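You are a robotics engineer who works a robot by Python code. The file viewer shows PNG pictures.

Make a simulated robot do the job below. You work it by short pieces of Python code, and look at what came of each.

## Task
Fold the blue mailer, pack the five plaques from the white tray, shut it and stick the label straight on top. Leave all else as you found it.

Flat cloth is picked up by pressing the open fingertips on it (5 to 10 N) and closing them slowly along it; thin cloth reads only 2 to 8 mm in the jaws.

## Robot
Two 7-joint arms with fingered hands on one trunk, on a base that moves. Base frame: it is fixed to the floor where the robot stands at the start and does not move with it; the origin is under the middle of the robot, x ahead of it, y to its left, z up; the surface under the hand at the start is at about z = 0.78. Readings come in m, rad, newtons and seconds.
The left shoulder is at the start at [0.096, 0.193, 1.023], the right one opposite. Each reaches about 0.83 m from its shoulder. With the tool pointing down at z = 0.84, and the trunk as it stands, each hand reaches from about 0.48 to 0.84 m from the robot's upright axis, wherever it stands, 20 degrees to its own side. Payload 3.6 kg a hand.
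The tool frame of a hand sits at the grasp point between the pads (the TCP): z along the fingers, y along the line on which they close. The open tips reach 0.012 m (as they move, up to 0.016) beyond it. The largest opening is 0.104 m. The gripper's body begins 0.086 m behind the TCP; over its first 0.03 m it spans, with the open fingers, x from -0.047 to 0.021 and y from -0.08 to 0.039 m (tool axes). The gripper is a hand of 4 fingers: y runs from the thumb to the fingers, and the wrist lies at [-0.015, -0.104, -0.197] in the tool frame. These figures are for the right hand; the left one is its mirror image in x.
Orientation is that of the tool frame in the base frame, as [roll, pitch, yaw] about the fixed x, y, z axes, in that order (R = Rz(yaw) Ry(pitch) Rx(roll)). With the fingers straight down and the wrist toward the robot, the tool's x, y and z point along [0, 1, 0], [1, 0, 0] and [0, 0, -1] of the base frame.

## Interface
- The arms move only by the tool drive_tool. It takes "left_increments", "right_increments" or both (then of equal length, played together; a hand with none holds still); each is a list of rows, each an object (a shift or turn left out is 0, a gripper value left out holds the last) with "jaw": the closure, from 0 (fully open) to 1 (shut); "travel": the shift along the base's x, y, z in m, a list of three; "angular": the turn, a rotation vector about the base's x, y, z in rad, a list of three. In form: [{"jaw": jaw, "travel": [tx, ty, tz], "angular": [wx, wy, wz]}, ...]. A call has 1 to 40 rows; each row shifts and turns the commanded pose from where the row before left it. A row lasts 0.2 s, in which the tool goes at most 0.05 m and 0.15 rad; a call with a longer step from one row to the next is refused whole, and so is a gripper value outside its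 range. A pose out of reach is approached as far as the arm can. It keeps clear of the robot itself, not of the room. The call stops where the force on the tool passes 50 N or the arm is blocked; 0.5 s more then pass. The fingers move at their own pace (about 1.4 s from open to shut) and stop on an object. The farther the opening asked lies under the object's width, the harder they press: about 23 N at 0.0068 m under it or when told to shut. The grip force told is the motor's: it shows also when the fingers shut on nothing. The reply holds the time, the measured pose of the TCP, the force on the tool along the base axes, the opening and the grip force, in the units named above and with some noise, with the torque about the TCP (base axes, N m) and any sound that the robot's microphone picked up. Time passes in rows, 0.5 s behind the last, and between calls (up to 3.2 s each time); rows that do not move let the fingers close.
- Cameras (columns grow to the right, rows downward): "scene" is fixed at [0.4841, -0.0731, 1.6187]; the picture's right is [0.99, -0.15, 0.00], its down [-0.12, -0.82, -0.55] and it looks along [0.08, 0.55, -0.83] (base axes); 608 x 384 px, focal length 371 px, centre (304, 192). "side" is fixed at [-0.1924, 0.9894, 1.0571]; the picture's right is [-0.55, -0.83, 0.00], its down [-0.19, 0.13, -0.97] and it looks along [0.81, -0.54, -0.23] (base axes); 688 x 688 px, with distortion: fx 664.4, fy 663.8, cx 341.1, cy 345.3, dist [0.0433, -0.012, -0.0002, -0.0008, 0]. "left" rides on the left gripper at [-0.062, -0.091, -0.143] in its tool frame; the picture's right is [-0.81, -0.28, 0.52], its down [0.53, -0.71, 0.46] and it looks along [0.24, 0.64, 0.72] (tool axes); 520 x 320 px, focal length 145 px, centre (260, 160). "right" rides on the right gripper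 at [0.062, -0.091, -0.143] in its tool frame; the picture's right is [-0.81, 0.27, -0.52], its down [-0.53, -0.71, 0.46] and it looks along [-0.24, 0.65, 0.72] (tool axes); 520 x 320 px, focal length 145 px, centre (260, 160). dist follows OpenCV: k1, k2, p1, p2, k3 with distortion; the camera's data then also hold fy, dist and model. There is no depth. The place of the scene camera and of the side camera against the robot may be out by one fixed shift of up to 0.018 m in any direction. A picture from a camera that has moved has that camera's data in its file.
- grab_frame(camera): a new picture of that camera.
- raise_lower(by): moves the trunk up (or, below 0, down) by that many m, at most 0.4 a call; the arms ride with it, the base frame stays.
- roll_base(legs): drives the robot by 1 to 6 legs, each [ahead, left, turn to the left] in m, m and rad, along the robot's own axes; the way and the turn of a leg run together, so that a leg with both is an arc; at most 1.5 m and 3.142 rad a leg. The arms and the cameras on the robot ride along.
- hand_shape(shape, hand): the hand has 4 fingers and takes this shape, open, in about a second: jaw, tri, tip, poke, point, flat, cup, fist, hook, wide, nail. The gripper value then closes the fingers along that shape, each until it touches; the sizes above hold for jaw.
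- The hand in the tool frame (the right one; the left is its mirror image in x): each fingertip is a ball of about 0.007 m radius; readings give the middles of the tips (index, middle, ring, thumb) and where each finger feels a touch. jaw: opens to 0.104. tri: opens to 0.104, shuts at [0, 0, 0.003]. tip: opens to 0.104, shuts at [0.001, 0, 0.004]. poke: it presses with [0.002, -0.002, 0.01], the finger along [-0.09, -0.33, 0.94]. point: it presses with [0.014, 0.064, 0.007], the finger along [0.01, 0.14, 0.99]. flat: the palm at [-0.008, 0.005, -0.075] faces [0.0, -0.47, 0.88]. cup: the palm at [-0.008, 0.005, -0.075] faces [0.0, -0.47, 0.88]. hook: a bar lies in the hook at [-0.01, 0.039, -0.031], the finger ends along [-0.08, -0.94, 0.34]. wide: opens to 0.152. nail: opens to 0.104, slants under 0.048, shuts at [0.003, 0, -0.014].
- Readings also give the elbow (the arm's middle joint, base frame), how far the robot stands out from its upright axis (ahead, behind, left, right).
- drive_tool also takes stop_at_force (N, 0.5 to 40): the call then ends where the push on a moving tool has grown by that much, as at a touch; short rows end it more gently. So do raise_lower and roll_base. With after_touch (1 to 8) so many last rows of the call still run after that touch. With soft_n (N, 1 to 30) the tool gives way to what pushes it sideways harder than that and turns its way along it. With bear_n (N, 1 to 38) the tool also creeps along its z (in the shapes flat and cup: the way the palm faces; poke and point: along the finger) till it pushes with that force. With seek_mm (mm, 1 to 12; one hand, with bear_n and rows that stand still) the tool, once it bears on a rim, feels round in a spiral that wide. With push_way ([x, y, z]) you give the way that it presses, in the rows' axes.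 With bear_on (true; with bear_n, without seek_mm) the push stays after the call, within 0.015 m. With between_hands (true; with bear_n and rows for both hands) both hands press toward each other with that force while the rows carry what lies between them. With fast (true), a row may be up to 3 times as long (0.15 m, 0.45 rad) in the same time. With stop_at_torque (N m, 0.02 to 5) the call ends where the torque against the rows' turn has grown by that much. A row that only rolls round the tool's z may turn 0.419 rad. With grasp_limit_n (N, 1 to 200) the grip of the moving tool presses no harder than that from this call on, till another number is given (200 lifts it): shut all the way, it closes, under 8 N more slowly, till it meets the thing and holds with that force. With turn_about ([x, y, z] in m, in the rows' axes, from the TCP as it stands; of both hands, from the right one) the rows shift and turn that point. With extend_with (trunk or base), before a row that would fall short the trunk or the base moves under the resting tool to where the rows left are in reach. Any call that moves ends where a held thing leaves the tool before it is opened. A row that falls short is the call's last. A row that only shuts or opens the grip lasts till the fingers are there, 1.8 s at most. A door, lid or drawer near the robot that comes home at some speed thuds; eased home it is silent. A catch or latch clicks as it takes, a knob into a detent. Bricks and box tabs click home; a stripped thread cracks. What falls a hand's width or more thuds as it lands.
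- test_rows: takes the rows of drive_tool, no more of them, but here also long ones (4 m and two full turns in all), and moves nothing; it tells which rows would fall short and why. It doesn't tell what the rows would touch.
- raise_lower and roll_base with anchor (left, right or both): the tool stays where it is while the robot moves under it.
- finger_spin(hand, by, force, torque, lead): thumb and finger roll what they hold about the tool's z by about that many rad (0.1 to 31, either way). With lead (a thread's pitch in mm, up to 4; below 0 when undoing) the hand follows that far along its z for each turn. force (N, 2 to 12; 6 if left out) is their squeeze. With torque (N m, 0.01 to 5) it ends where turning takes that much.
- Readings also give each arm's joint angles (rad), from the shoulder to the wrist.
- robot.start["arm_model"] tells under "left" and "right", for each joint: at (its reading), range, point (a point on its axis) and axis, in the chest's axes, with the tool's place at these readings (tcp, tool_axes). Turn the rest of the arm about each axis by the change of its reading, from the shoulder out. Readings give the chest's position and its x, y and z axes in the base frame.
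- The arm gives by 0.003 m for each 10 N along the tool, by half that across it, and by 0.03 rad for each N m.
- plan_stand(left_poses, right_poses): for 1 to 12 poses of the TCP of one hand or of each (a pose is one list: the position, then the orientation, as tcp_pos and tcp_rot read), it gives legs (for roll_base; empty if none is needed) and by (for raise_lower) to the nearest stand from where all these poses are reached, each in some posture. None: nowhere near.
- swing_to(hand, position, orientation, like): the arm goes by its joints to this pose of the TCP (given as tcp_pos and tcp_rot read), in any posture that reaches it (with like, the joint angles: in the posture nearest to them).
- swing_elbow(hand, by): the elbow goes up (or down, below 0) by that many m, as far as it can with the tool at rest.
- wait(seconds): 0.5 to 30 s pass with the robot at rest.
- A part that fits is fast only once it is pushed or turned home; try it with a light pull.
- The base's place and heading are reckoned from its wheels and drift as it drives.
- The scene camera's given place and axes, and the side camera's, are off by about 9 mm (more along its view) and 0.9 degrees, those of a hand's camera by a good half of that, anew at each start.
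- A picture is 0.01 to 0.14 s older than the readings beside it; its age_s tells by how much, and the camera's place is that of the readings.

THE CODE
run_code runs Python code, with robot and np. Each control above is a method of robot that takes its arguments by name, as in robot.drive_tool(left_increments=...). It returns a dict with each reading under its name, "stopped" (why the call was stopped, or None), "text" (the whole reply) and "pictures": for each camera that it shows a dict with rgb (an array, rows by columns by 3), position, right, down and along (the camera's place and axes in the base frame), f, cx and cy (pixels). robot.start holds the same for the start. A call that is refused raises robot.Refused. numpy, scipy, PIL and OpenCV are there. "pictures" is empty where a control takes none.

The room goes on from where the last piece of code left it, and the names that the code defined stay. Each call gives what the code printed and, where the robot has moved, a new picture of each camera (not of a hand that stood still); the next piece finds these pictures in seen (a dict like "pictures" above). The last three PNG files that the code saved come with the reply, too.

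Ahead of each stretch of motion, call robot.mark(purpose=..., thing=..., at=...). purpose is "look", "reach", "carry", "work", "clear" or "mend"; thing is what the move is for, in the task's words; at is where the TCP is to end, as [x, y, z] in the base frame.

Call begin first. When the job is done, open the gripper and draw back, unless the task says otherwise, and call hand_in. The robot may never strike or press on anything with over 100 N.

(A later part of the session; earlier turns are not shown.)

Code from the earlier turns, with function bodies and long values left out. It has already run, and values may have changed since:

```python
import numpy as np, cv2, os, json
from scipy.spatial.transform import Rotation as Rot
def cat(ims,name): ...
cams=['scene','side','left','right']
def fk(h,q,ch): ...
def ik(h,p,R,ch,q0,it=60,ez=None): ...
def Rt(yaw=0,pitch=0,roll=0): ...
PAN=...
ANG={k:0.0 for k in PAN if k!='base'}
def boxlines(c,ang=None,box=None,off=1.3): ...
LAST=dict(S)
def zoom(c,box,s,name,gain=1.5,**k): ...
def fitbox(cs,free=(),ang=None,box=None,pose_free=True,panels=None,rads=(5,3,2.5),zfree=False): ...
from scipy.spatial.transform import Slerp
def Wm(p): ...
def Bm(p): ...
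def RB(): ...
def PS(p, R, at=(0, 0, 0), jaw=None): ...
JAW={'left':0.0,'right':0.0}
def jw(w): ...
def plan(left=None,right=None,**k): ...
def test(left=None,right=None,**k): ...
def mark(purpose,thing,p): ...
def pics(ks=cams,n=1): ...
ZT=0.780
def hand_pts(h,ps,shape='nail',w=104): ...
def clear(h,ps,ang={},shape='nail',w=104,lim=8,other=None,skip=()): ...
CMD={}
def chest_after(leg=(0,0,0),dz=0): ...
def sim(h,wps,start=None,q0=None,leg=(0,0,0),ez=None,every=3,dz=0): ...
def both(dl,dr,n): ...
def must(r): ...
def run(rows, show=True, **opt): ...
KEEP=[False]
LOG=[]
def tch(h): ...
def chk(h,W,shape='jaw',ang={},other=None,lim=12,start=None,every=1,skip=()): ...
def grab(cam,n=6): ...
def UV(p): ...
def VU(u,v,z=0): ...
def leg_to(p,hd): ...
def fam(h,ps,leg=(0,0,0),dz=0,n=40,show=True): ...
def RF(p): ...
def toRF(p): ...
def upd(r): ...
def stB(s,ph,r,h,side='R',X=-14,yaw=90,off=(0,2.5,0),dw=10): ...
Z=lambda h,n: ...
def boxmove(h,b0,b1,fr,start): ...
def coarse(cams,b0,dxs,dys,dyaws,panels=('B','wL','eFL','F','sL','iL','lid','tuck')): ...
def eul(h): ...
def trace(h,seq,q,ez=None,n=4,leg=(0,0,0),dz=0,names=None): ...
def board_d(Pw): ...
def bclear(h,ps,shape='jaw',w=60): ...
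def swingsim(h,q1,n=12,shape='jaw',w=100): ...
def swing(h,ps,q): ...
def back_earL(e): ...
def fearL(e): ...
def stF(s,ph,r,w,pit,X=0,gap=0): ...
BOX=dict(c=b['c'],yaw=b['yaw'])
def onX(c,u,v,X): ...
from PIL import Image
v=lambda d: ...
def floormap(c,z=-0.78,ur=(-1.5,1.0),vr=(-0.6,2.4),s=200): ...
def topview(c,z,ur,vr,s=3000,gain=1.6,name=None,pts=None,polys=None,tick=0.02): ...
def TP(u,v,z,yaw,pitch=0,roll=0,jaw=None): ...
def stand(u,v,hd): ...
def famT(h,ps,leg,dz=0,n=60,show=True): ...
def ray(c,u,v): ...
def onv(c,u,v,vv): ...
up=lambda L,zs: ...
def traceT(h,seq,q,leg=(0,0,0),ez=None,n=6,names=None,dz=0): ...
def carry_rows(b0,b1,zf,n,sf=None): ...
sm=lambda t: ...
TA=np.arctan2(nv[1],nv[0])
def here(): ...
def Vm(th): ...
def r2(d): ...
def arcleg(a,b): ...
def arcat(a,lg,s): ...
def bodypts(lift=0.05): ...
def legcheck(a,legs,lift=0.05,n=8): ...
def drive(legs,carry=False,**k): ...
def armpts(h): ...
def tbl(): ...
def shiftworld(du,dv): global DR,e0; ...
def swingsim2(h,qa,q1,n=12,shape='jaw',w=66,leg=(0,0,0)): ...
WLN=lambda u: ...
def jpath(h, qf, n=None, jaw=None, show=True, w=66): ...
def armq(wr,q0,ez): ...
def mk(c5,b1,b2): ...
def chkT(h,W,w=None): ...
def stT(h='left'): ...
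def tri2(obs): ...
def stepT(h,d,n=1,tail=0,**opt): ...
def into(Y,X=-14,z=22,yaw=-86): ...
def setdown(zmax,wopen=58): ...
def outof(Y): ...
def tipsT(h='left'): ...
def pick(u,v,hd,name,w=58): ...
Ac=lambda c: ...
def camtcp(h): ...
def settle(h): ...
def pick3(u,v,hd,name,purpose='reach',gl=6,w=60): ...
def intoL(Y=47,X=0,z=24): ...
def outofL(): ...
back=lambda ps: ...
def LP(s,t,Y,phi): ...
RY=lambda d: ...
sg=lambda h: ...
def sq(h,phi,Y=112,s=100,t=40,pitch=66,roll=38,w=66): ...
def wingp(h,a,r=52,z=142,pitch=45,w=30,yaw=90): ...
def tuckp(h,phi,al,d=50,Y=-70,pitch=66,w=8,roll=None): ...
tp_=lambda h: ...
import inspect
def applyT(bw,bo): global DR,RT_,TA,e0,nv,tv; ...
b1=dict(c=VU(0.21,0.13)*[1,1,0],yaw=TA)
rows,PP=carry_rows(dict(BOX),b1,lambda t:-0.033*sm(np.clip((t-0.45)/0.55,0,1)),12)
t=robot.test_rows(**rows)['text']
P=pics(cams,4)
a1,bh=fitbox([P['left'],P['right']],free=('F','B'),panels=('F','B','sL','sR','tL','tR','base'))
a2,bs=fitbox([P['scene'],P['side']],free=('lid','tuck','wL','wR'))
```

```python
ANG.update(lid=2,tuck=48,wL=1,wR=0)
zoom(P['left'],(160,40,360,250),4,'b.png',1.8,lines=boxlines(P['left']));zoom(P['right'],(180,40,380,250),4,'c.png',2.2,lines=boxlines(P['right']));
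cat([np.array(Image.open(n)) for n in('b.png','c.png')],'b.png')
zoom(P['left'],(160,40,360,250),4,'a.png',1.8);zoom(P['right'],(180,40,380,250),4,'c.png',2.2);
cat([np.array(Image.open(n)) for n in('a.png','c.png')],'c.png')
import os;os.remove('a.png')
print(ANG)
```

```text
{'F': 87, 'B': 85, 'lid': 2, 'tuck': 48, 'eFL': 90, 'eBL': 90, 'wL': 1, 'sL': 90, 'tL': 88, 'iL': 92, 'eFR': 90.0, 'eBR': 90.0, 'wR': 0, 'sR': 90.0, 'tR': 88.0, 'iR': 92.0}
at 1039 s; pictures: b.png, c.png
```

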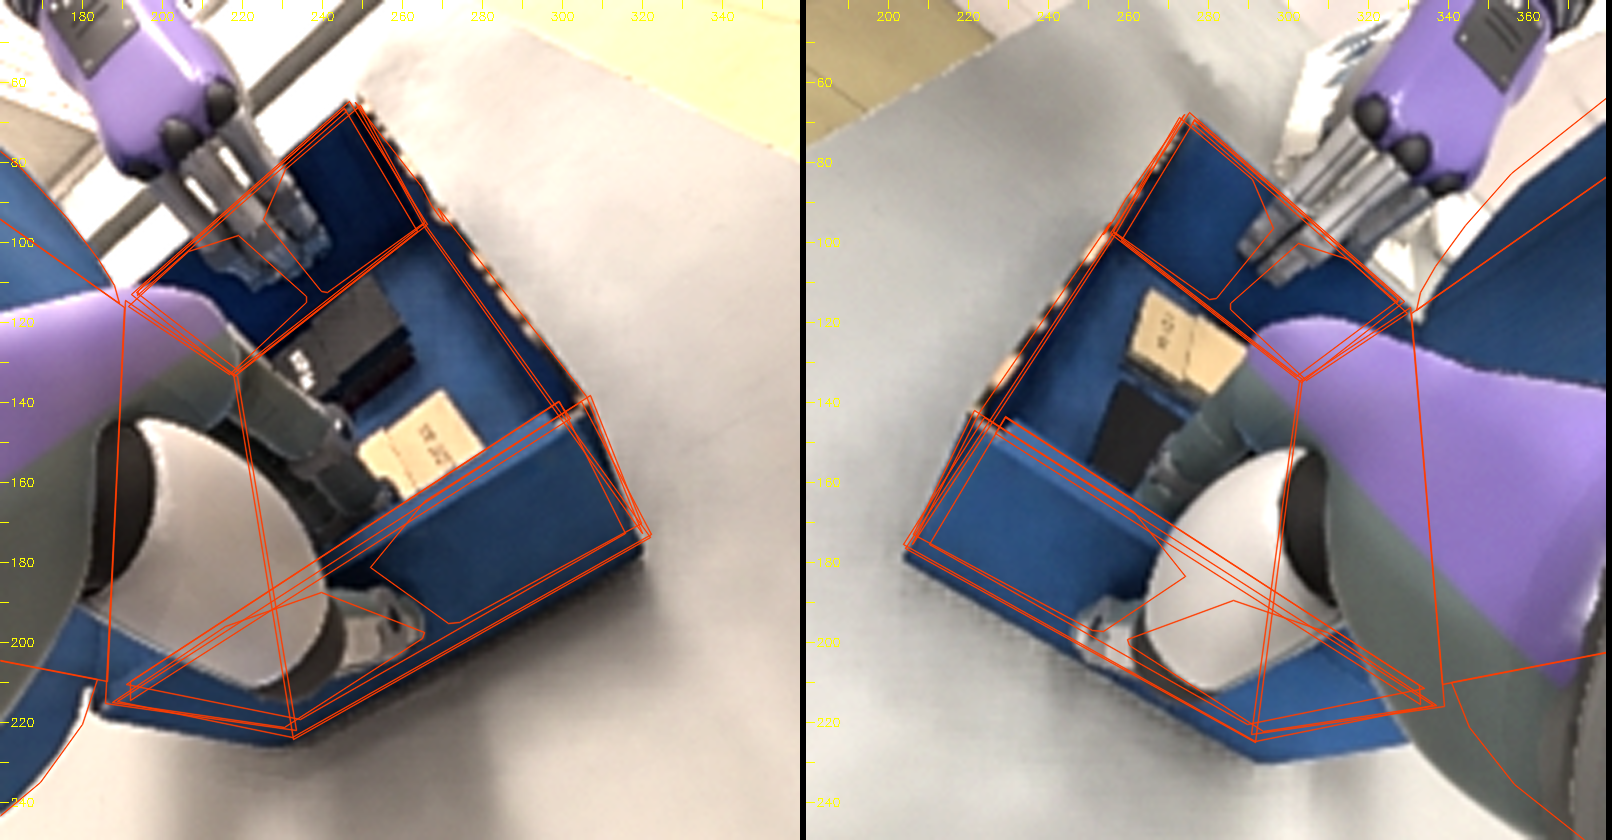

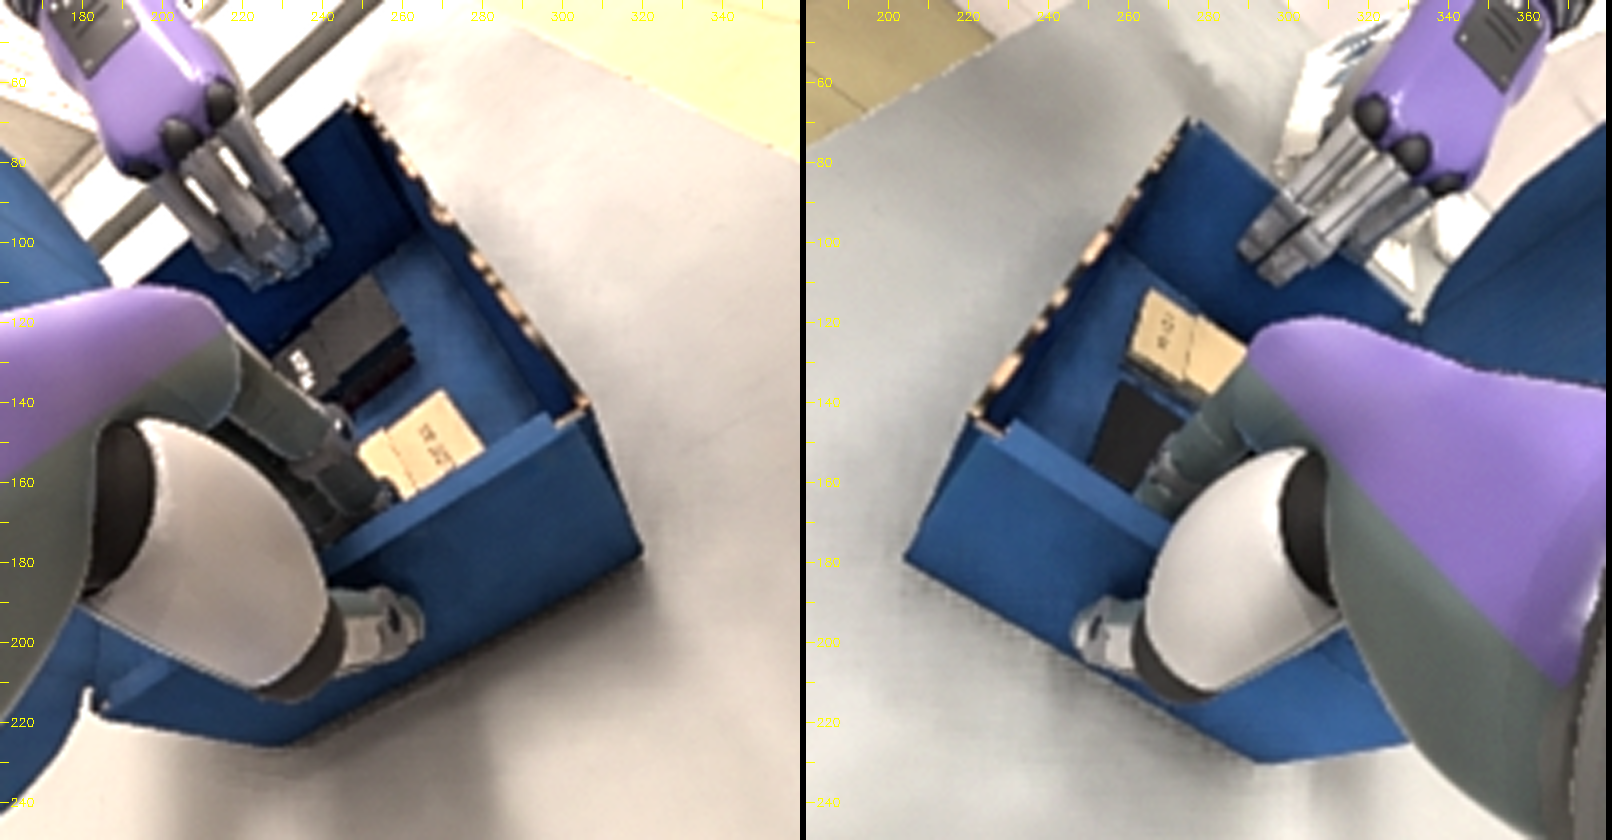

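```python
BOX['c']=BOX['c']+RB()@np.array([-1,0,0])/1000;BOX['yaw']+=np.radians(-0.9)
print(PAN['sL'],PAN['wL'],PAN['lid'],PAN['tuck'],PAN['F'])
```

```text
('base', (0, 119.5), (1, 0, 0), [(-77, 119.5), (-77, 198), (77, 198), (77, 119.5)]) ('lid', (0, 109.5), (1, 0, 0), [(158, 109.5), (162, 124), (172, 140), (192, 159), (220, 177), (272.5, 177), (295, 109.5)]) ('B', (155, 0), (0, -1, 0), [(155, 109.5), (303, 109.5), (303, -109.5), (155, -109.5)]) ('lid', (303, 0), (0, -1, 0), [(303, 104), (357, 104), (369, 99), (374, 87), (374, -87), (369, -99), (357, -104), (303, -104)]) ('base', (-76, 0), (0, 1, 0), [(-76, 116.5), (-153, 116.5), (-153, 10), (-146, 7), (-143, 0), (-146, -7), (-153, -10), (-153, -116.5), (-76, -116.5)])
at 1039 s; pictures: none, as the robot has not moved
```

```python
for yaw in (90,80):
  for a in (-8,0,20,45,70,90,102):
    ps=wingp('left',a,yaw=yaw)
    print(yaw,a,Bm(ps[0]).round(),'jaw',clear('left',ps,{'wL':max(a,0)},shape='jaw',w=30,lim=5),'| lid15',clear('left',ps,{'wL':max(a,0),'lid':15},shape='jaw',w=30,lim=5,skip=('wL',)))
```

```text
90 -8 [105. 178. 129.] jaw ['f-wL -0'] | lid15 []
90 0 [ 98. 180. 129.] jaw ['f-wL -6'] | lid15 []
90 20 [ 80. 179. 129.] jaw ['f-wL -2'] | lid15 []
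90 45 [ 59. 170. 129.] jaw ['f-wL -1'] | lid15 []
90 70 [ 44. 153. 129.] jaw ['f-wL -0'] | lid15 []
90 90 [ 38. 136. 129.] jaw ['f-wL 0'] | lid15 ['f-lid 4']
90 102 [ 37. 125. 129.] jaw ['f-wL -4'] | lid15 ['f-lid -2']
80 -8 [102. 179. 129.] jaw ['f-wL -4'] | lid15 []
80 0 [ 95. 180. 129.] jaw ['f-wL -8'] | lid15 []
80 20 [ 77. 180. 129.] jaw ['f-wL -3'] | lid15 []
80 45 [ 56. 171. 129.] jaw ['f-wL -1'] | lid15 []
80 70 [ 41. 154. 129.] jaw ['f-wL -0'] | lid15 []
80 90 [ 35. 137. 129.] jaw ['f-wL 0'] | lid15 []
80 102 [ 34. 126. 129.] jaw ['f-wL 0'] | lid15 ['f-lid 1']
at 1039 s; pictures: none, as the robot has not moved
```

```python
import re
last=None
for i,t in enumerate(LOG):
    if 'still pressing' in t:
        d={l.split(':')[0]:l.split(':',1)[1] for l in t.split('\n') if ':' in l}
        h='left' if any(k.startswith('left') and 'still pressing' in k for k in d) else 'right'
        key=(h,d.get(h+'_tcp_pos','')[:8])
        if key!=last:print(i,d.get('time_s'),h,d.get(h+'_tcp_pos'),d.get(h+'_tcp_rot'),d.get(h+'_force'),d.get(h+'_finger_force'),d.get(h+'_gripper_width'),d.get(h+'_shape'),[v for k,v in d.items() if 'still pressing' in k])
        last=key
print(LOG[-1][:300])
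```

```text
2  560.9 right  [0.3763, 0.0581, 0.8736]  [3.122, 0.003, 2.929]  [-2.3, -1.9, 27.9]  0.1  0.0161  jaw [' 25']
3  562.8 right  [0.3736, 0.0532, 0.874]  [3.124, 0.006, 2.933]  [-2.2, 0.0, 22.2]  0.0  0.0183  jaw [' 22']
22  664.5 left  [0.3213, 0.1715, 0.8629]  [2.621, -0.05, 0.974]  [-5.6, 2.8, 26.3]  0.0  0.0219  jaw [' 24']
29  679.8 right  [0.4045, 0.2295, 0.7943]  [3.136, 0.005, 2.605]  [1.1, -0.5, 8.3]  0.0  0.0705  jaw [' 9']
30  684.4 right  [0.3828, 0.1592, 0.7947]  [3.14, 0.003, 2.931]  [-1.0, 3.3, 11.0]  0.1  0.0697  jaw [' 10']
32  692.7 right  [0.3944, 0.1823, 0.794]  [3.119, -0.002, 2.796]  [-1.7, -2.0, 9.4]  0.1  0.0979  jaw [' 10']
33  694.8 right  [0.3951, 0.1703, 0.7916]  [3.124, 0.005, 3.011]  [0.9, 3.2, 8.4]  0.1  0.0991  jaw [' 10']
40  735.5 right  [0.4433, 0.0667, 0.8187]  [-3.123, 0.009, -2.399]  [4.9, 4.2, 26.5]  22.9  0.0027  jaw [' 26']
41  740.6 right  [0.4417, 0.0624, 0.8169]  [-3.121, 0.005, -2.39]  [0.0, -2.5, 24.3]  23.5  0.0034  jaw [' 26']
42  749.5 right  [0.4415, 0.0624, 0.8167]  [-3.124, 0.007, -2.389]  [1.1, -1.9, 24.3]  22.7  0.0034  jaw [' 26']
45  756.8 right  [0.4408, 0.0645, 0.816]  [-3.125, 0.007, -2.389]  [-2.8, -2.4, 27.5]  22.6  0.0034  jaw [' 26']
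46  760.9 right  [0.4407, 0.0644, 0.8158]  [-3.125, 0.007, -2.389]  [1.9, -0.8, 24.1]  23.0  0.0034  jaw [' 26']
47  762.6 right  [0.4408, 0.0646, 0.8156]  [-3.125, 0.007, -2.389]  [-1.5, -2.6, 25.9]  22.3  0.0034  jaw [' 26']
48  767.1 right  [0.441, 0.0644, 0.8156]  [-3.125, 0.007, -2.389]  [-1.2, -3.2, 25.5]  23.1  0.0034  jaw [' 26']
53  777.1 right  [0.3992, 0.1258, 0.7947]  [3.136, 0.007, -2.528]  [-0.5, -2.8, 25.2]  0.0  0.063  jaw [' 24']
54  778.9 right  [0.3997, 0.1257, 0.7946]  [3.136, 0.009, -2.53]  [0.2, -1.8, 23.9]  0.1  0.0622  jaw [' 24']
55  781.6 right  [0.399, 0.1258, 0.7945]  [3.137, 0.01, -2.53]  [-1.0, -3.2, 23.4]  0.0  0.0615  jaw [' 24']
56  788.4 right  [0.3993, 0.1263, 0.7946]  [3.138, 0.007, -2.532]  [0.0, -0.6, 23.7]  0.1  0.0608  jaw [' 24']
57  790.9 right  [0.3994, 0.1263, 0.7946]  [3.138, 0.007, -2.532]  [0.2, -0.1, 23.1]  0.4  0.0611  jaw [' 24']
59  795.0 right  [0.3993, 0.1263, 0.7946]  [3.138, 0.007, -2.532]  [0.3, 0.6, 23.1]  0.6  0.0611  jaw [' 24']
61  799.7 right  [0.4004, 0.1257, 0.7956]  [3.138, 0.007, -2.532]  [-0.7, -1.2, 23.7]  0.7  0.0612  jaw [' 24']
64  807.7 right  [0.4005, 0.1257, 0.7956]  [3.137, 0.006, -2.53]  [0.2, -0.8, 23.9]  0.7  0.0613  jaw [' 24']
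65  810.0 right  [0.4004, 0.1256, 0.7956]  [3.137, 0.006, -2.53]  [-1.1, -0.2, 24.4]  0.7  0.0613  jaw [' 24']
69  819.2 right  [0.2671, 0.211, 0.862]  [2.714, 0.327, 3.093]  [-2.1, 3.3, 22.4]  0.0  0.0028  jaw [' 24']
time_s: 1039.4
left_tcp_pos: [0.4436, 0.2262, 0.8376]
left_tcp_rot: [-3.141, 0.004, 0.139]
left_force: [-0.8, -0.5, 0.9]
left_moment: [-0.03, -0.02, 0.0]
left_gripper_width: 0.0065
left_finger_force: 16.1
left_shape: tri
left_fingertips: [[-0.0086, 0.0086, 0.0033], [0.0071, 0.0092, 0.0044], [0.025,
at 1039 s; pictures: none, as the robot has not moved
```

```python
def wingq(h,a,ix=6,r=52,z=142,pitch=45,w=30,yaw=90,d=(0,0,0)):
    a=np.radians(a);p=np.array([84-r*np.sin(a)+8.3*np.cos(a),sg(h)*(109.5+r*np.cos(a)+8.3*np.sin(a)),z])+np.array(d)*[1,sg(h),1]
    return PS(p,Rt(-yaw*sg(h),pitch),(-ix*sg(h),w/2+7,3.5),jaw=jw(w))
for h in('left','right'):settle(h)
c=Bm(CMD['left'][0]);print(c)
WA=[PS([c[0],c[1]+1,c[2]+18],Rt(-90,0),jaw=jw(30)),PS([c[0]+2,c[1]+8,104],Rt(-90,5),jaw=jw(30)),PS([25,195,128],Rt(-90,25),jaw=jw(30)),PS([85,222,130],Rt(-90,42),jaw=jw(30)),
    wingq('left',-18,9,d=(2,25,0)),wingq('left',-16,9,d=(0,3,0))]
JAW0=JAW['left'];JAW['left']=jw(30)
chk('left',WA,shape='tri',lim=10,other=hand_pts('right',CMD['right'],'jaw',6))
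q=sim('left',WA)
print(test(left=WA))
WB=[wingq('left',a,9,yaw=90-10*np.clip((a-45)/57,0,1)) for a in(0,20,40,60,80,102)]
q=sim('left',WB,start=WA[-1][:2],q0=q)
print(test(left=WA+WB))
for ps in WA+WB:
    Pn,Rr,N=hand_pts('left',ps,'tri',30);print('board %.0f'%(board_d(Wm(Pn))-Rr).min(),end=' ')
JAW['left']=JAW0
```

```text
settle left [-1.7 -0.8  0. ] vs cmd [-1.7 -0.8  0. ]
settle right [ 0.8 -2.7  0.7] vs cmd [ 0.8 -2.7  0.7]
[ -5.40044368 117.8405932   57.60843602]
   0 [ -5. 118.  58.] q [ 1.73  0.79 -0.88  1.78  1.73 -1.47 -0.69] err 0.0 dq 0.01 elb [-198.  397.  153.] d 0.423
   3 [  1. 140. 114.] q [ 1.74  0.84 -0.75  1.7   1.92 -1.5  -0.79] err 0.0 dq 0.08 elb [-208.  411.  164.] d 0.440
   6 [ 32. 202. 129.] q [ 1.65  0.87 -0.6   1.38  2.18 -1.56 -1.11] err 0.0 dq 0.13 elb [-222.  419.  152.] d 0.500
   9 [101. 217. 130.] q [ 1.82  0.63 -0.59  0.73  2.23 -1.76 -1.4 ] err 0.0 dq 0.25 elb [-164.  362.  167.] d 0.582
  11 [115. 178. 129.] q [ 1.82  0.56 -0.6   0.72  2.23 -1.69 -1.4 ] err 0.0 dq 0.17 elb [-153.  343.  162.] d 0.582
11 rows: ['every row is in reach']
True
   0 [115. 178. 129.] q [ 1.82  0.56 -0.6   0.72  2.23 -1.69 -1.4 ] err 0.0 dq 0.00 elb [-153.  343.  162.] d 0.582
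   3 [ 42. 148. 129.] q [ 1.44  0.81 -0.48  1.48  2.29 -1.3  -1.14] err 0.0 dq 0.27 elb [-236.  407.  107.] d 0.483
   4 [ 37. 126. 129.] q [ 1.39  0.84 -0.48  1.62  2.25 -1.14 -1.07] err 0.0 dq 0.16 elb [-249.  413.  101.] d 0.456
15 rows: ['every row is in reach']
True
board 159 board 147 board 48 board -36 board -68 board -51 board -52 board -37 board -22 board 1 board 25 board 49
at 1039 s; pictures: scene, side
```

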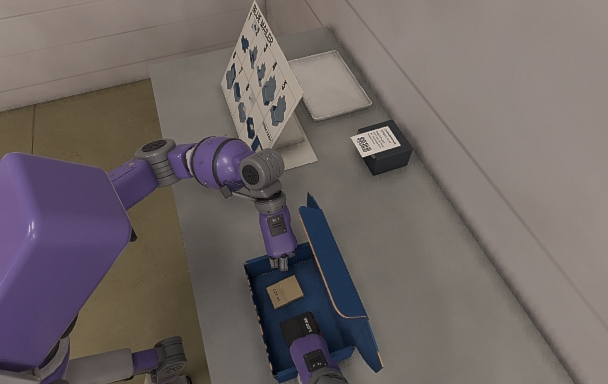

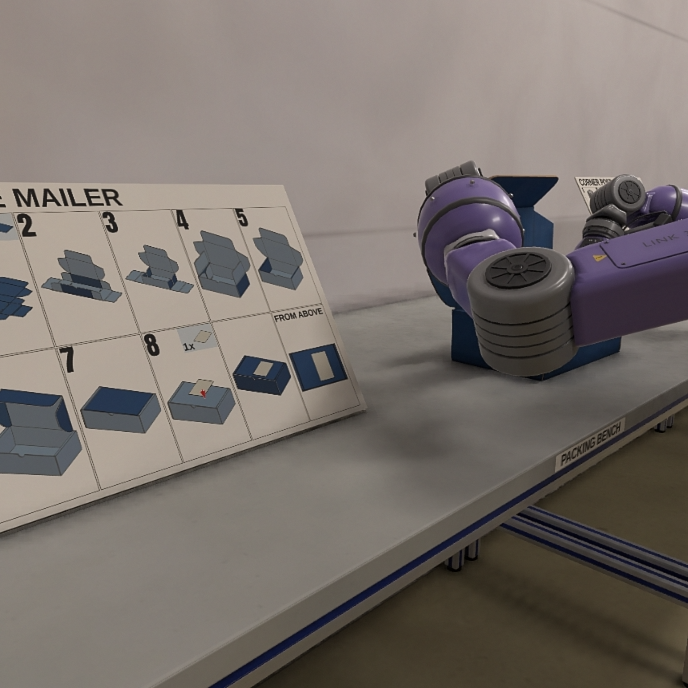

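```python
def armB(h,seq,q=None,shape='jaw',n=4,show=True,ez=None,leg=(0,0,0)):
    ch=chest_after(leg);q=np.array(LAST[h+'_joint angles'] if q is None else q,float);out=[]
    for i,(a,b) in enumerate(zip([seq[0]]+seq[:-1],seq)):
        sl=Slerp([0,1],Rot.from_matrix([a[1],b[1]]));emax=0;bd=999;bf=999;tb=999
        for t in np.linspace(0,1,n+1)[1:]:
            p=a[0]+(b[0]-a[0])*t;R=sl(t).as_matrix()
            z=fk(h,q,ch)[2][3][2];zt=None if ez is None else z+np.clip(ez/1000+ZT-z,-0.02,0.02)
            q,e,pts=ik(h,p,R,ch,q,ez=zt);emax=max(emax,e)
            Pn,Rr,N=hand_pts(h,(p,R),shape,50);fa=np.array([pts[3]+(pts[5]-pts[3])*s for s in np.linspace(0,1,11)]);fr=np.array([72,66,62,62,66,68,68,66,60,54,54])
            bd=min(bd,(board_d(Wm(Pn))-Rr).min());bf=min(bf,(board_d(fa)-fr).min())
            uv=UV(fa);tb=min(tb,(np.hypot(np.minimum(uv[:,0],0),np.maximum(uv[:,2],0))*1000-fr).min())
        out.append((min(bd,bf),tb,emax*1000,np.linalg.norm(pts[5]-pts[1])))
        if show:print('%2d'%i,Bm(b[0]).round(),q.round(2),'err %.0f'%(emax*1000),'elb',Bm(pts[3]).round(),'d %.3f'%out[-1][3],'board hand %.0f arm %.0f bench %.0f'%(bd,bf,tb))
    return q,np.array(out)
B0=dict(BOX)
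def phases(yaw0=90):
    A=[PS([-5,118,104],Rt(-90,5)),PS([25,190,128],Rt(-(90+yaw0)/2,25)),wingq('left',-16,9,d=(-20,32,0),yaw=yaw0),wingq('left',-16,9,d=(0,20,0),yaw=yaw0),wingq('left',-16,9,yaw=yaw0)]+[wingq('left',a,9,yaw=yaw0+(80-yaw0)*np.clip(a/100,0,1)) for a in(0,45,102)]
    Bq=[sq('left',0,Y=165),sq('left',0),sq('left',25),sq('left',55)]
    Cq=[PS([60,160,120],Rt(-90,10)),PS([130,60,80],Rt(-90,0)),PS([100,-20,40],Rt(-90,0))]
    return A,Bq,Cq
for (u,v) in((0.21,0.13),(0.15,0.13),(0.15,0.08),(0.21,0.05),(0.19,0.02)):
    BOX.update(c=VU(u,v)*[1,1,0],yaw=TA);print('box',u,v)
    for y0 in(90,70,55):
        A,Bq,Cq=phases(y0);q,o=armB('left',A,show=False);print('   wing yaw',y0,'board',o[:,0].round(),'bench %.0f err %.0f dmax %.2f'%(o[:,1].min(),o[:,2].max(),o[:,3].max()))
    q,o=armB('left',Bq,q,show=False);print('   sq board',o[:,0].round(),'bench',o[:,1].round(),'err %.0f'%o[:,2].max(),o[:,3].round(2))
    q,o=armB('left',Cq,q,show=False);print('   back board',o[:,0].round(),'bench',o[:,1].round(),'err %.0f'%o[:,2].max(),o[:,3].round(2))
BOX.update(B0)
```

```text
box 0.21 0.13
   wing yaw 90 board [131.  45. -51. -68. -68. -61. -43.   5.] bench 36 err 0 dmax 0.58
   wing yaw 70 board [131.  72.  13.  -0.   1.   5.  19.  34.] bench 36 err 0 dmax 0.51
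   wing yaw 55 board [131.  91.  57.  44.  46.  56.  62.  44.] bench 35 err 0 dmax 0.45
   sq board [-17. -11.  23.  40.] bench [40. 31.  4. -9.] err 0 [0.51 0.5  0.46 0.43]
   back board [ 70.  80. 137.] bench [107. 110. 100.] err 0 [0.5  0.56 0.54]
box 0.15 0.13
   wing yaw 90 board [168.  97.   2. -16. -16. -13.   9.  57.] bench 48 err 0 dmax 0.53
   wing yaw 70 board [168. 124.  66.  50.  51.  58.  71.  86.] bench 67 err 0 dmax 0.45
   wing yaw 55 board [168. 141. 104.  94.  95. 103. 111.  92.] bench 77 err 0 dmax 0.40
   sq board [35. 38. 61. 84.] bench [56. 43. 38. 14.] err 0 [0.46 0.44 0.4  0.38]
   back board [110. 112. 135.] bench [103. 102.  85.] err 0 [0.44 0.5  0.48]
box 0.15 0.08
   wing yaw 90 board [170. 110.   3.  -8.  -5.   7.  22.  72.] bench 33 err 0 dmax 0.51
   wing yaw 70 board [170. 135.  74.  59.  60.  68.  80.  99.] bench 44 err 0 dmax 0.43
   wing yaw 55 board [170. 156. 124. 113. 114. 123. 124. 115.] bench 44 err 0 dmax 0.38
   sq board [ 53.  61.  94. 113.] bench [28. 17.  6. -5.] err 0 [0.44 0.43 0.39 0.36]
   back board [127. 127. 146.] bench [95. 96. 87.] err 0 [0.43 0.5  0.49]
box 0.21 0.05
   wing yaw 90 board [149.  83. -10.  -8.   5.  16.  20.  54.] bench 13 err 0 dmax 0.56
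   wing yaw 70 board [149. 104.  35.  29.  33.  46.  53.  73.] bench 11 err 0 dmax 0.48
   wing yaw 55 board [149. 122.  88.  81.  84.  95.  93.  92.] bench 10 err 0 dmax 0.43
   sq board [43. 54. 81. 96.] bench [ 17.  12. -23. -33.] err 0 [0.49 0.48 0.44 0.42]
   back board [110. 121. 183.] bench [102. 107. 111.] err 0 [0.49 0.57 0.56]
box 0.19 0.02
   wing yaw 90 board [145. 109.  22.  24.  32.  43.  50.  84.] bench 7 err 0 dmax 0.53
   wing yaw 70 board [145. 128.  67.  63.  67.  80.  87. 104.] bench 5 err 0 dmax 0.45
   wing yaw 55 board [145. 144. 119. 113. 116. 122. 124. 115.] bench 5 err 0 dmax 0.41
   sq board [ 72.  79. 104. 120.] bench [  6.   3. -30. -36.] err 0 [0.47 0.46 0.42 0.39]
   back board [129. 138. 185.] bench [ 97. 103. 109.] err 0 [0.47 0.55 0.55]
at 1039 s; pictures: none, as the robot has not moved
```

```python
def phasesR(yaw0=80):
    A=[PS([-15,-118,100],Rt(90,5)),PS([25,-190,128],Rt((90+yaw0)/2,25)),wingq('right',-16,6,d=(-20,32,0),yaw=yaw0),wingq('right',-16,6,d=(0,20,0),yaw=yaw0),wingq('right',-16,6,yaw=yaw0)]+[wingq('right',a,6,yaw=yaw0+(80-yaw0)*np.clip(a/100,0,1)) for a in(0,45,102)]
    Bq=[sq('right',0,Y=165),sq('right',0),sq('right',25),sq('right',55)]
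    Cq=[tuckp('right',55,48),tuckp('right',60,80),tuckp('right',66,100),PS([-50,-40,110],Rt(90,20)),PS([-50,0,90],Rt(90,0))]
    return A,Bq,Cq
for (u,v,back) in((0.14,0.12,0),(0.14,0.13,-0.07),(0.14,0.13,-0.035)):
    BOX.update(c=VU(u,v)*[1,1,0],yaw=TA);print('box',u,v,'base',back);leg=(back,0,0)
    for h,ph in(('left',phases(75)),('right',phasesR(80))):
        q=None
        for nm,seq in zip(('wing','sq','last'),ph):
            q,o=armB(h,seq,q,show=False,leg=leg);print('  ',h,nm,'board %.0f'%o[:,0].min(),'bench',o[:,1].round(),'err',o[:,2].round(),'d',o[:,3].round(2),q.round(1))
BOX.update(B0)
```

```text
box 0.14 0.12 base 0
   left wing board 46 bench [91. 94. 77. 63. 59. 61. 71. 75.] err [0. 0. 0. 0. 0. 0. 0. 0.] d [0.36 0.39 0.45 0.46 0.45 0.44 0.41 0.38] [ 1.2  1.1 -0.4  2.   2.3 -0.9 -1.1]
   left sq board 45 bench [54. 39. 36. 12.] err [0. 0. 0. 0.] d [0.45 0.43 0.39 0.37] [ 0.8  0.8 -0.2  2.   2.5 -1.1 -1.5]
   left last board 120 bench [100.  98.  81.] err [0. 0. 0.] d [0.43 0.49 0.47] [ 1.9  0.4 -1.1  1.5  1.6 -1.3 -0.6]
   right wing board 482 bench [ 95. 101.  73.  61.  57.  58.  69.  85.] err [0. 0. 0. 0. 0. 0. 0. 0.] d [0.35 0.41 0.47 0.49 0.48 0.47 0.43 0.39] [ 1.1  1.1 -0.4  1.9 -0.7  1.   2. ]
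   right sq board 478 bench [62. 47. 45. 18.] err [0. 0. 0. 0.] d [0.46 0.44 0.4  0.37] [ 0.8  0.8 -0.1  2.  -0.5  1.2  1.6]
   right last board 374 bench [39. 10. -7. 27. 59.] err [0. 0. 0. 0. 0.] d [0.32 0.34 0.35 0.31 0.32] [ 2.3  0.8 -1.5  2.2 -1.3  1.   3. ]
box 0.14 0.13 base -0.07
   left wing board 44 bench [101. 103.  75.  70.  65.  66.  70.  70.] err [0. 0. 0. 0. 0. 0. 0. 0.] d [0.43 0.46 0.51 0.53 0.52 0.51 0.48 0.45] [ 1.4  0.8 -0.5  1.6  2.2 -1.1 -1.1]
   left sq board 44 bench [60. 49. 40. 12.] err [0. 0. 0. 0.] d [0.52 0.5  0.46 0.43] [ 1.1  0.7 -0.2  1.7  2.5 -1.3 -1.5]
   left last board 117 bench [110. 111. 100.] err [0. 0. 0.] d [0.5  0.56 0.54] [ 1.9  0.3 -1.   1.1  1.6 -1.4 -0.8]
   right wing board 472 bench [ 99. 101.  72.  69.  64.  64.  66.  69.] err [0. 0. 0. 0. 0. 0. 0. 0.] d [0.42 0.47 0.53 0.54 0.54 0.53 0.49 0.45] [ 1.4  0.9 -0.5  1.7 -0.9  1.1  2.1]
   right sq board 468 bench [59. 47. 39. 11.] err [0. 0. 0. 0.] d [0.52 0.5  0.46 0.43] [ 1.1  0.7 -0.2  1.7 -0.7  1.3  1.6]
   right last board 364 bench [29.  6. -7. 22. 56.] err [0. 0. 0. 0. 0.] d [0.38 0.39 0.41 0.38 0.39] [ 1.8  0.5 -0.9  1.9 -1.6  1.5  2.8]
box 0.14 0.13 base -0.035
   left wing board 44 bench [95. 98. 74. 64. 60. 61. 69. 72.] err [0. 0. 0. 0. 0. 0. 0. 0.] d [0.39 0.43 0.48 0.5  0.49 0.48 0.45 0.42] [ 1.3  1.  -0.5  1.8  2.3 -1.  -1.1]
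   left sq board 44 bench [56. 43. 38. 12.] err [0. 0. 0. 0.] d [0.48 0.47 0.43 0.4 ] [ 1.   0.7 -0.2  1.9  2.5 -1.2 -1.5]
   left last board 117 bench [103. 103.  89.] err [0. 0. 0.] d [0.47 0.52 0.5 ] [ 1.9  0.4 -1.   1.4  1.6 -1.4 -0.7]
   right wing board 472 bench [93. 96. 66. 58. 54. 55. 61. 71.] err [0. 0. 0. 0. 0. 0. 0. 0.] d [0.38 0.44 0.5  0.51 0.5  0.49 0.45 0.42] [ 1.3  1.  -0.4  1.8 -0.8  1.   2.1]
   right sq board 468 bench [54. 41. 37. 11.] err [0. 0. 0. 0.] d [0.48 0.47 0.43 0.4 ] [ 1.   0.7 -0.2  1.9 -0.6  1.2  1.6]
   right last board 364 bench [ 30.   4. -10.  21.  51.] err [0. 0. 0. 0. 0.] d [0.35 0.36 0.37 0.34 0.35] [ 1.8  0.6 -0.9  2.1 -1.6  1.5  2.9]
at 1039 s; pictures: none, as the robot has not moved
```

```python
def longrows(h,seq):
    p,R=CMD[h];out=[]
    for a in seq:
        out.append(dict(travel=(a[0]-p).tolist(),angular=Rot.from_matrix(a[1]@R.T).as_rotvec().tolist()));p,R=a[0],a[1]
    return out
def tlong(L=None,R=None):
    rows={}
    if L:rows['left_increments']=longrows('left',L)
    if R:rows['right_increments']=longrows('right',R)
    t=robot.test_rows(**rows)['text'];print([l for l in t.split('\n') if 'fingertips' not in l])
BOX.update(c=VU(0.14,0.12)*[1,1,0],yaw=TA)
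A,Bq,Cq=phases(75);Ar,Br,Cr=phasesR(80)
hl=PS([-5,118,57],Rt(-90));hr=PS([-15,-118,43],Rt(90));hl2=PS([-30,118,43],Rt(-90))
L=[hl]+A+[wingq('left',50,9,d=(0,15,0),yaw=80),PS([-30,118,110],Rt(-90)),hl2];R=[hr]*len(L)
tlong(L,R)
R2=[hr]+Ar+[Br[0]];L2=[hl2]*(len(R2)-1)+[PS([-30,125,110],Rt(-90))]
R2+=Br;L2+=Bq
L2+=Cq;R2+=[Br[-1]]*3
R2+=Cr;L2+=[Cq[-1]]*len(Cr)
tlong(L2,R2)
BOX.update(B0)
```

```text
['every row is in reach']
['every row is in reach']
at 1039 s; pictures: scene, side
```

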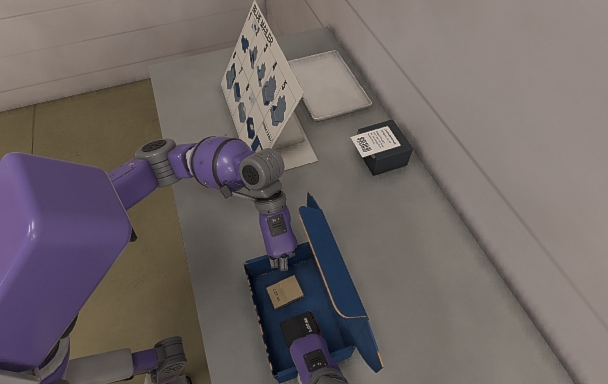

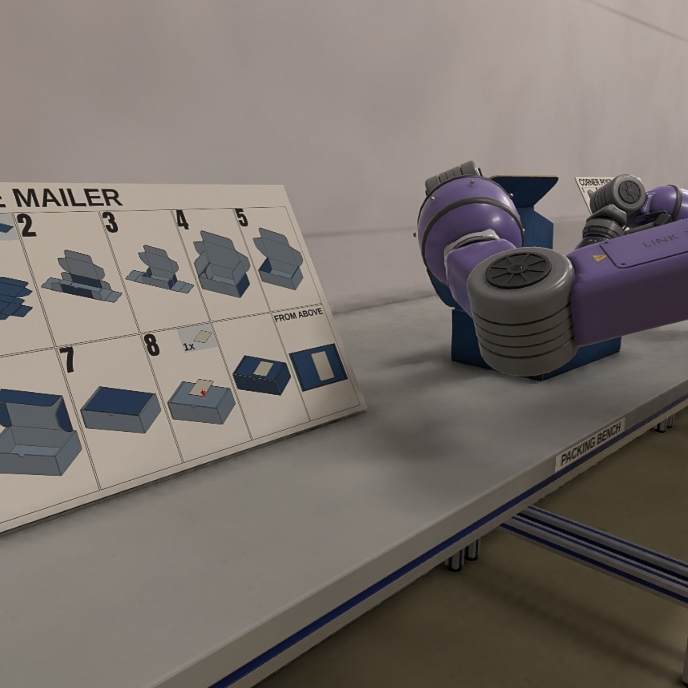

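```python
b1=dict(c=VU(0.14,0.122)*[1,1,0],yaw=BOX['yaw'])
rows,PP=carry_rows(dict(BOX),b1,lambda t:0.0015*np.sin(np.pi*t),5)
mark('carry','blue mailer',PP['right'])
BOX.update(b1);KEEP[0]=True
r=must(run(rows));KEEP[0]=False
mark('work','blue mailer (hold it down)',CMD['right'][0])
r=run({'right_increments':[dict(jaw=1.0,travel=[0,0,0])]*4},bear_n=24,bear_on=True,grasp_limit_n=24)
for h in('left','right'):print(h,Bm(camtcp(h)[0]).round(1),LAST[h+'_joint angles'],Bm(np.array(LAST[h+'_elbow'])).round())
```

```text
!! right off its command by [-1.7  3.2 -2.2]
t 1041.7 stopped: None
   left [ -3.7 118.3  56.2] F [ 0.  0. -1.] w 0.0074 ff 16.2 touch [0, 1, 3] 
   right [ -14.7 -115.7   42. ] F [ 1.  -0.  -0.6] w 0.0052 ff 15.9 touch [0, 1, 2, 3] 
  !! right off its command by [ 0.3 -0.2  4.4]
t 1042.8 stopped: None
   left [ -3.9 118.5  56.1] F [ 0.7  0.  -1.1] w 0.0074 ff 15.7 touch [0, 1, 3] 
   right [ -11.7 -114.4   41.2] F [ 1.8 -1.2 14.6] w 0.004 ff 22.9 touch [0, 1, 2, 3] bear
left [ -5.8 119.   57.3] [1.649, 0.904, -0.84, 2.07, 1.73, -1.408, -0.531] [-161.  435.  149.]
right [ -11.5 -115.6   42.3] [1.562, 0.984, -0.806, 2.135, -1.428, 1.354, 2.59] [-170. -436.  147.]
at 1043 s; pictures: scene, right, left, side
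```

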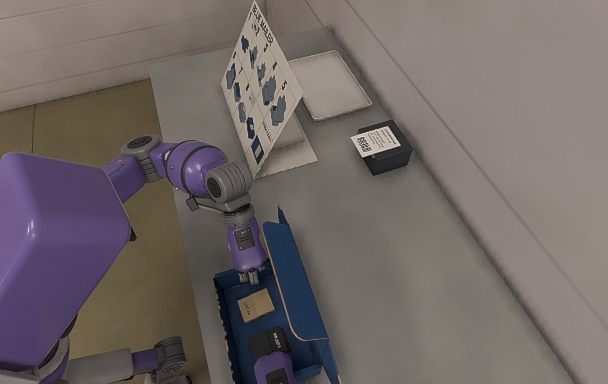

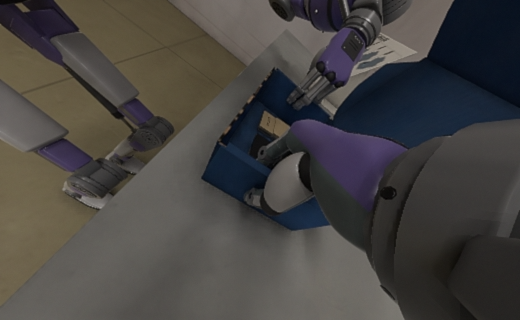

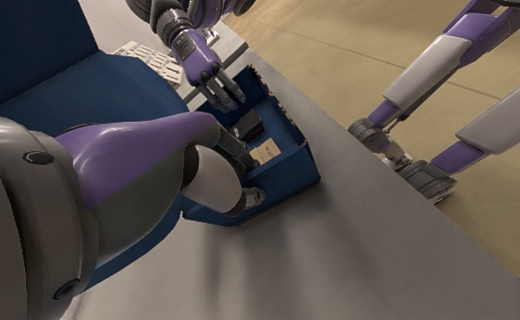

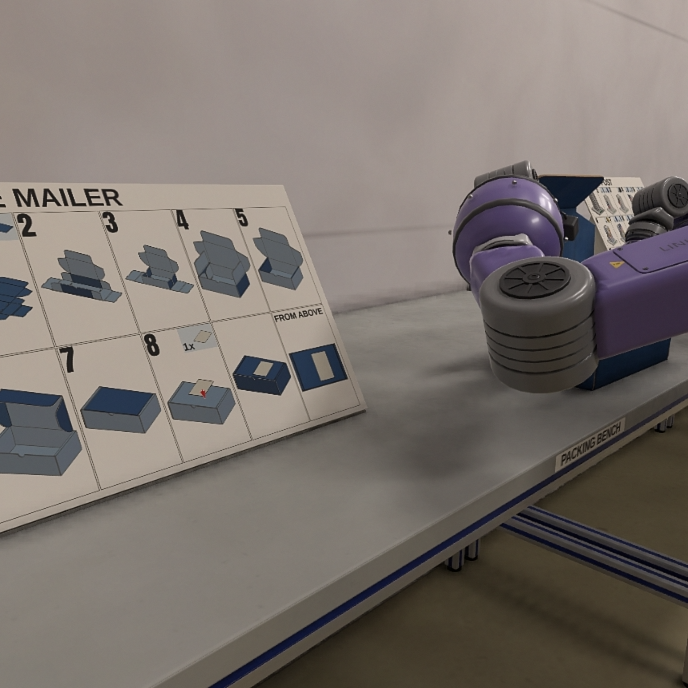

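```python
print({k:v for k,v in LAST.items() if 'still' in k})
settle('left');c=Bm(CMD['left'][0]);y0=75
WA=[PS([c[0],c[1]+1,c[2]+18],Rt(-90,0),jaw=jw(30)),PS([c[0]+2,c[1]+8,104],Rt(-90,5),jaw=jw(30)),PS([25,188,128],Rt(-82,25),jaw=jw(30)),wingq('left',-18,9,d=(-22,36,0),yaw=y0),
    wingq('left',-18,9,d=(2,24,0),yaw=y0),wingq('left',-18,9,d=(0,2,0),yaw=y0)]
JAW0=JAW['left'];JAW['left']=jw(30)
chk('left',WA,shape='tri',lim=12,other=hand_pts('right',CMD['right'],'jaw',6))
WB=[wingq('left',a,9,yaw=y0+(80-y0)*np.clip(a/100,0,1)) for a in(0,20,40,60,80,102)]
q,o=armB('left',WA+WB,shape='tri')
for a,ps in zip((0,20,40,60,80,102),WB):print(a,clear('left',ps,{'wL':a},shape='tri',w=30,lim=8,other=hand_pts('right',CMD['right'],'jaw',6)))
print(test(left=WA+WB))
JAW['left']=JAW0
```

```text
{'right_still pressing with': 24}
settle left [-2.   0.3  1.2] vs cmd [-0.5  1.1 -0.3]
 0 [ -6. 120.  75.] [ 1.69  0.9  -0.82  2.08  1.76 -1.44 -0.51] err 0 elb [-156.  432.  157.] d 0.355 board hand 206 arm 169 bench 85
 1 [ -4. 127. 104.] [ 1.69  0.94 -0.75  2.05  1.87 -1.43 -0.56] err 0 elb [-163.  440.  163.] d 0.362 board hand 197 arm 169 bench 87
 2 [ 25. 188. 128.] [ 1.41  1.15 -0.51  1.9   2.2  -1.23 -0.88] err 0 elb [-232.  478.  162.] d 0.397 board hand 128 arm 124 bench 94
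 3 [ 90. 212. 129.] [ 1.26  1.03 -0.39  1.62  2.4  -1.15 -1.17] err 0 elb [-228.  461.  122.] d 0.456 board hand 55 arm 58 bench 74
 4 [114. 200. 129.] [ 1.35  0.95 -0.45  1.54  2.35 -1.16 -1.15] err 0 elb [-203.  447.  118.] d 0.471 board hand 37 arm 37 bench 58
 5 [112. 178. 129.] [ 1.35  0.94 -0.47  1.6   2.32 -1.1  -1.12] err 0 elb [-201.  444.  114.] d 0.460 board hand 39 arm 38 bench 54
 6 [ 96. 181. 129.] [ 1.29  0.99 -0.43  1.67  2.35 -1.08 -1.12] err 0 elb [-216.  453.  116.] d 0.447 board hand 48 arm 43 bench 56
 7 [ 78. 181. 129.] [ 1.24  1.03 -0.4   1.73  2.38 -1.07 -1.13] err 0 elb [-229.  460.  118.] d 0.434 board hand 60 arm 56 bench 65
 8 [ 62. 174. 129.] [ 1.19  1.06 -0.38  1.8   2.4  -1.05 -1.13] err 0 elb [-240.  465.  120.] d 0.420 board hand 73 arm 68 bench 73
 9 [ 48. 162. 129.] [ 1.16  1.07 -0.38  1.86  2.4  -1.01 -1.12] err 0 elb [-245.  467.  120.] d 0.406 board hand 85 arm 79 bench 78
10 [ 40. 146. 129.] [ 1.16  1.06 -0.4   1.91  2.38 -0.98 -1.09] err 0 elb [-244.  466.  118.] d 0.395 board hand 96 arm 88 bench 78
11 [ 37. 126. 129.] [ 1.2   1.03 -0.44  1.94  2.34 -0.95 -1.06] err 0 elb [-235.  460.  114.] d 0.389 board hand 103 arm 95 bench 71
0 []
20 []
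40 []
60 []
80 []
102 []
16 rows: ['every row is in reach']
True
at 1043 s; pictures: scene, side
```

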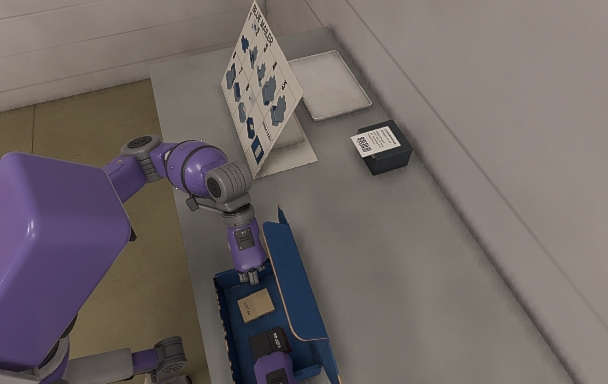

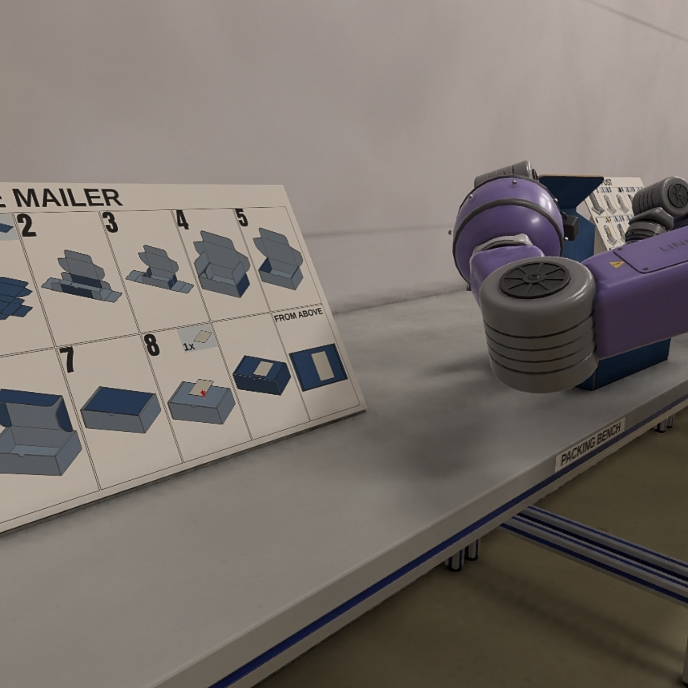

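```python
JAW0=JAW['left'];JAW['left']=jw(30)
chk('left',WA,shape='jaw',lim=12,other=hand_pts('right',CMD['right'],'jaw',6))
for a,ps in zip((0,20,40,60,80,102),WB):print(a,clear('left',ps,{'wL':a},shape='jaw',w=30,lim=8,other=hand_pts('right',CMD['right'],'jaw',6)))
JAW['left']=JAW0
```

```text
   0 [ -6. 119.  57.] ['f-eFL 11', 'f-eBL 11', 'f-tL 12', 'f-iL 8']
   1 [ -6. 120.  78.] ['f-eFL 11', 'f-eBL 11', 'f-tL 7', 'f-iL 7']
   7 [ 38. 199. 128.] ['f-wL 11']
   8 [ 55. 207. 129.] ['f-wL 11']
   10 [ 94. 211. 129.] ['f-wL 9']
   12 [112. 178. 129.] ['f-wL 6']
0 ['f-wL -7']
20 ['f-wL -1']
40 ['f-wL 1']
60 ['f-wL 1']
80 ['f-wL 1']
102 ['f-wL 0']
at 1043 s; pictures: none, as the robot has not moved
```

```python
WA=[PS([c[0],c[1],c[2]+18],Rt(-90,0),jaw=jw(30)),PS([c[0]+2,c[1]+6,104],Rt(-90,5),jaw=jw(30)),PS([25,194,128],Rt(-82,25),jaw=jw(30)),wingq('left',-18,9,d=(-24,43,0),yaw=y0),
    wingq('left',-20,9,d=(2,28,0),yaw=y0),wingq('left',-21,9,d=(0,3,0),yaw=y0)]
mark('reach','left wing of the mailer lid',WA[-1])
JAW0=JAW['left'];JAW['left']=jw(30);rows=plan(left=WA);assert test(left=WA);JAW['left']=JAW0
rows['left_increments']=[dict(jaw=jw(30))]+rows['left_increments']
r=must(run(rows));tch('left');print(Bm(np.array(LAST['left_elbow'])).round())
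P=pics(('scene','left','right'),2)
ims=[zoom(P['scene'],(180,150,380,384),4,'a.png',1.5,lines=boxlines(P['scene'])),zoom(P['left'],(100,40,400,300),3.4,'b.png',1.5,lines=boxlines(P['left']))]
cat([np.array(Image.open(n)) for n in('a.png','b.png')],'a.png');os.remove('b.png')
```

```text
12 rows: ['every row is in reach']
t 1047.5 stopped: None
   left [117.2 177.  127.9] F [0.  0.2 0. ] w 0.0287 ff 0.1 touch [] 
   right [ -13.3 -115.9   40.4] F [ 2.9 -1.2 23.7] w 0.0044 ff 23.2 touch [0, 1, 2, 3] bear
left tips [array([114. , 157.1, 140.6]), array([129.8, 161.4, 139.5]), array([129.7, 226.6, 163.4]), array([114. , 190.3, 108.8])] touch []
[-196.  441.  112.]
at 1048 s; pictures: scene, left, side, a.png
```

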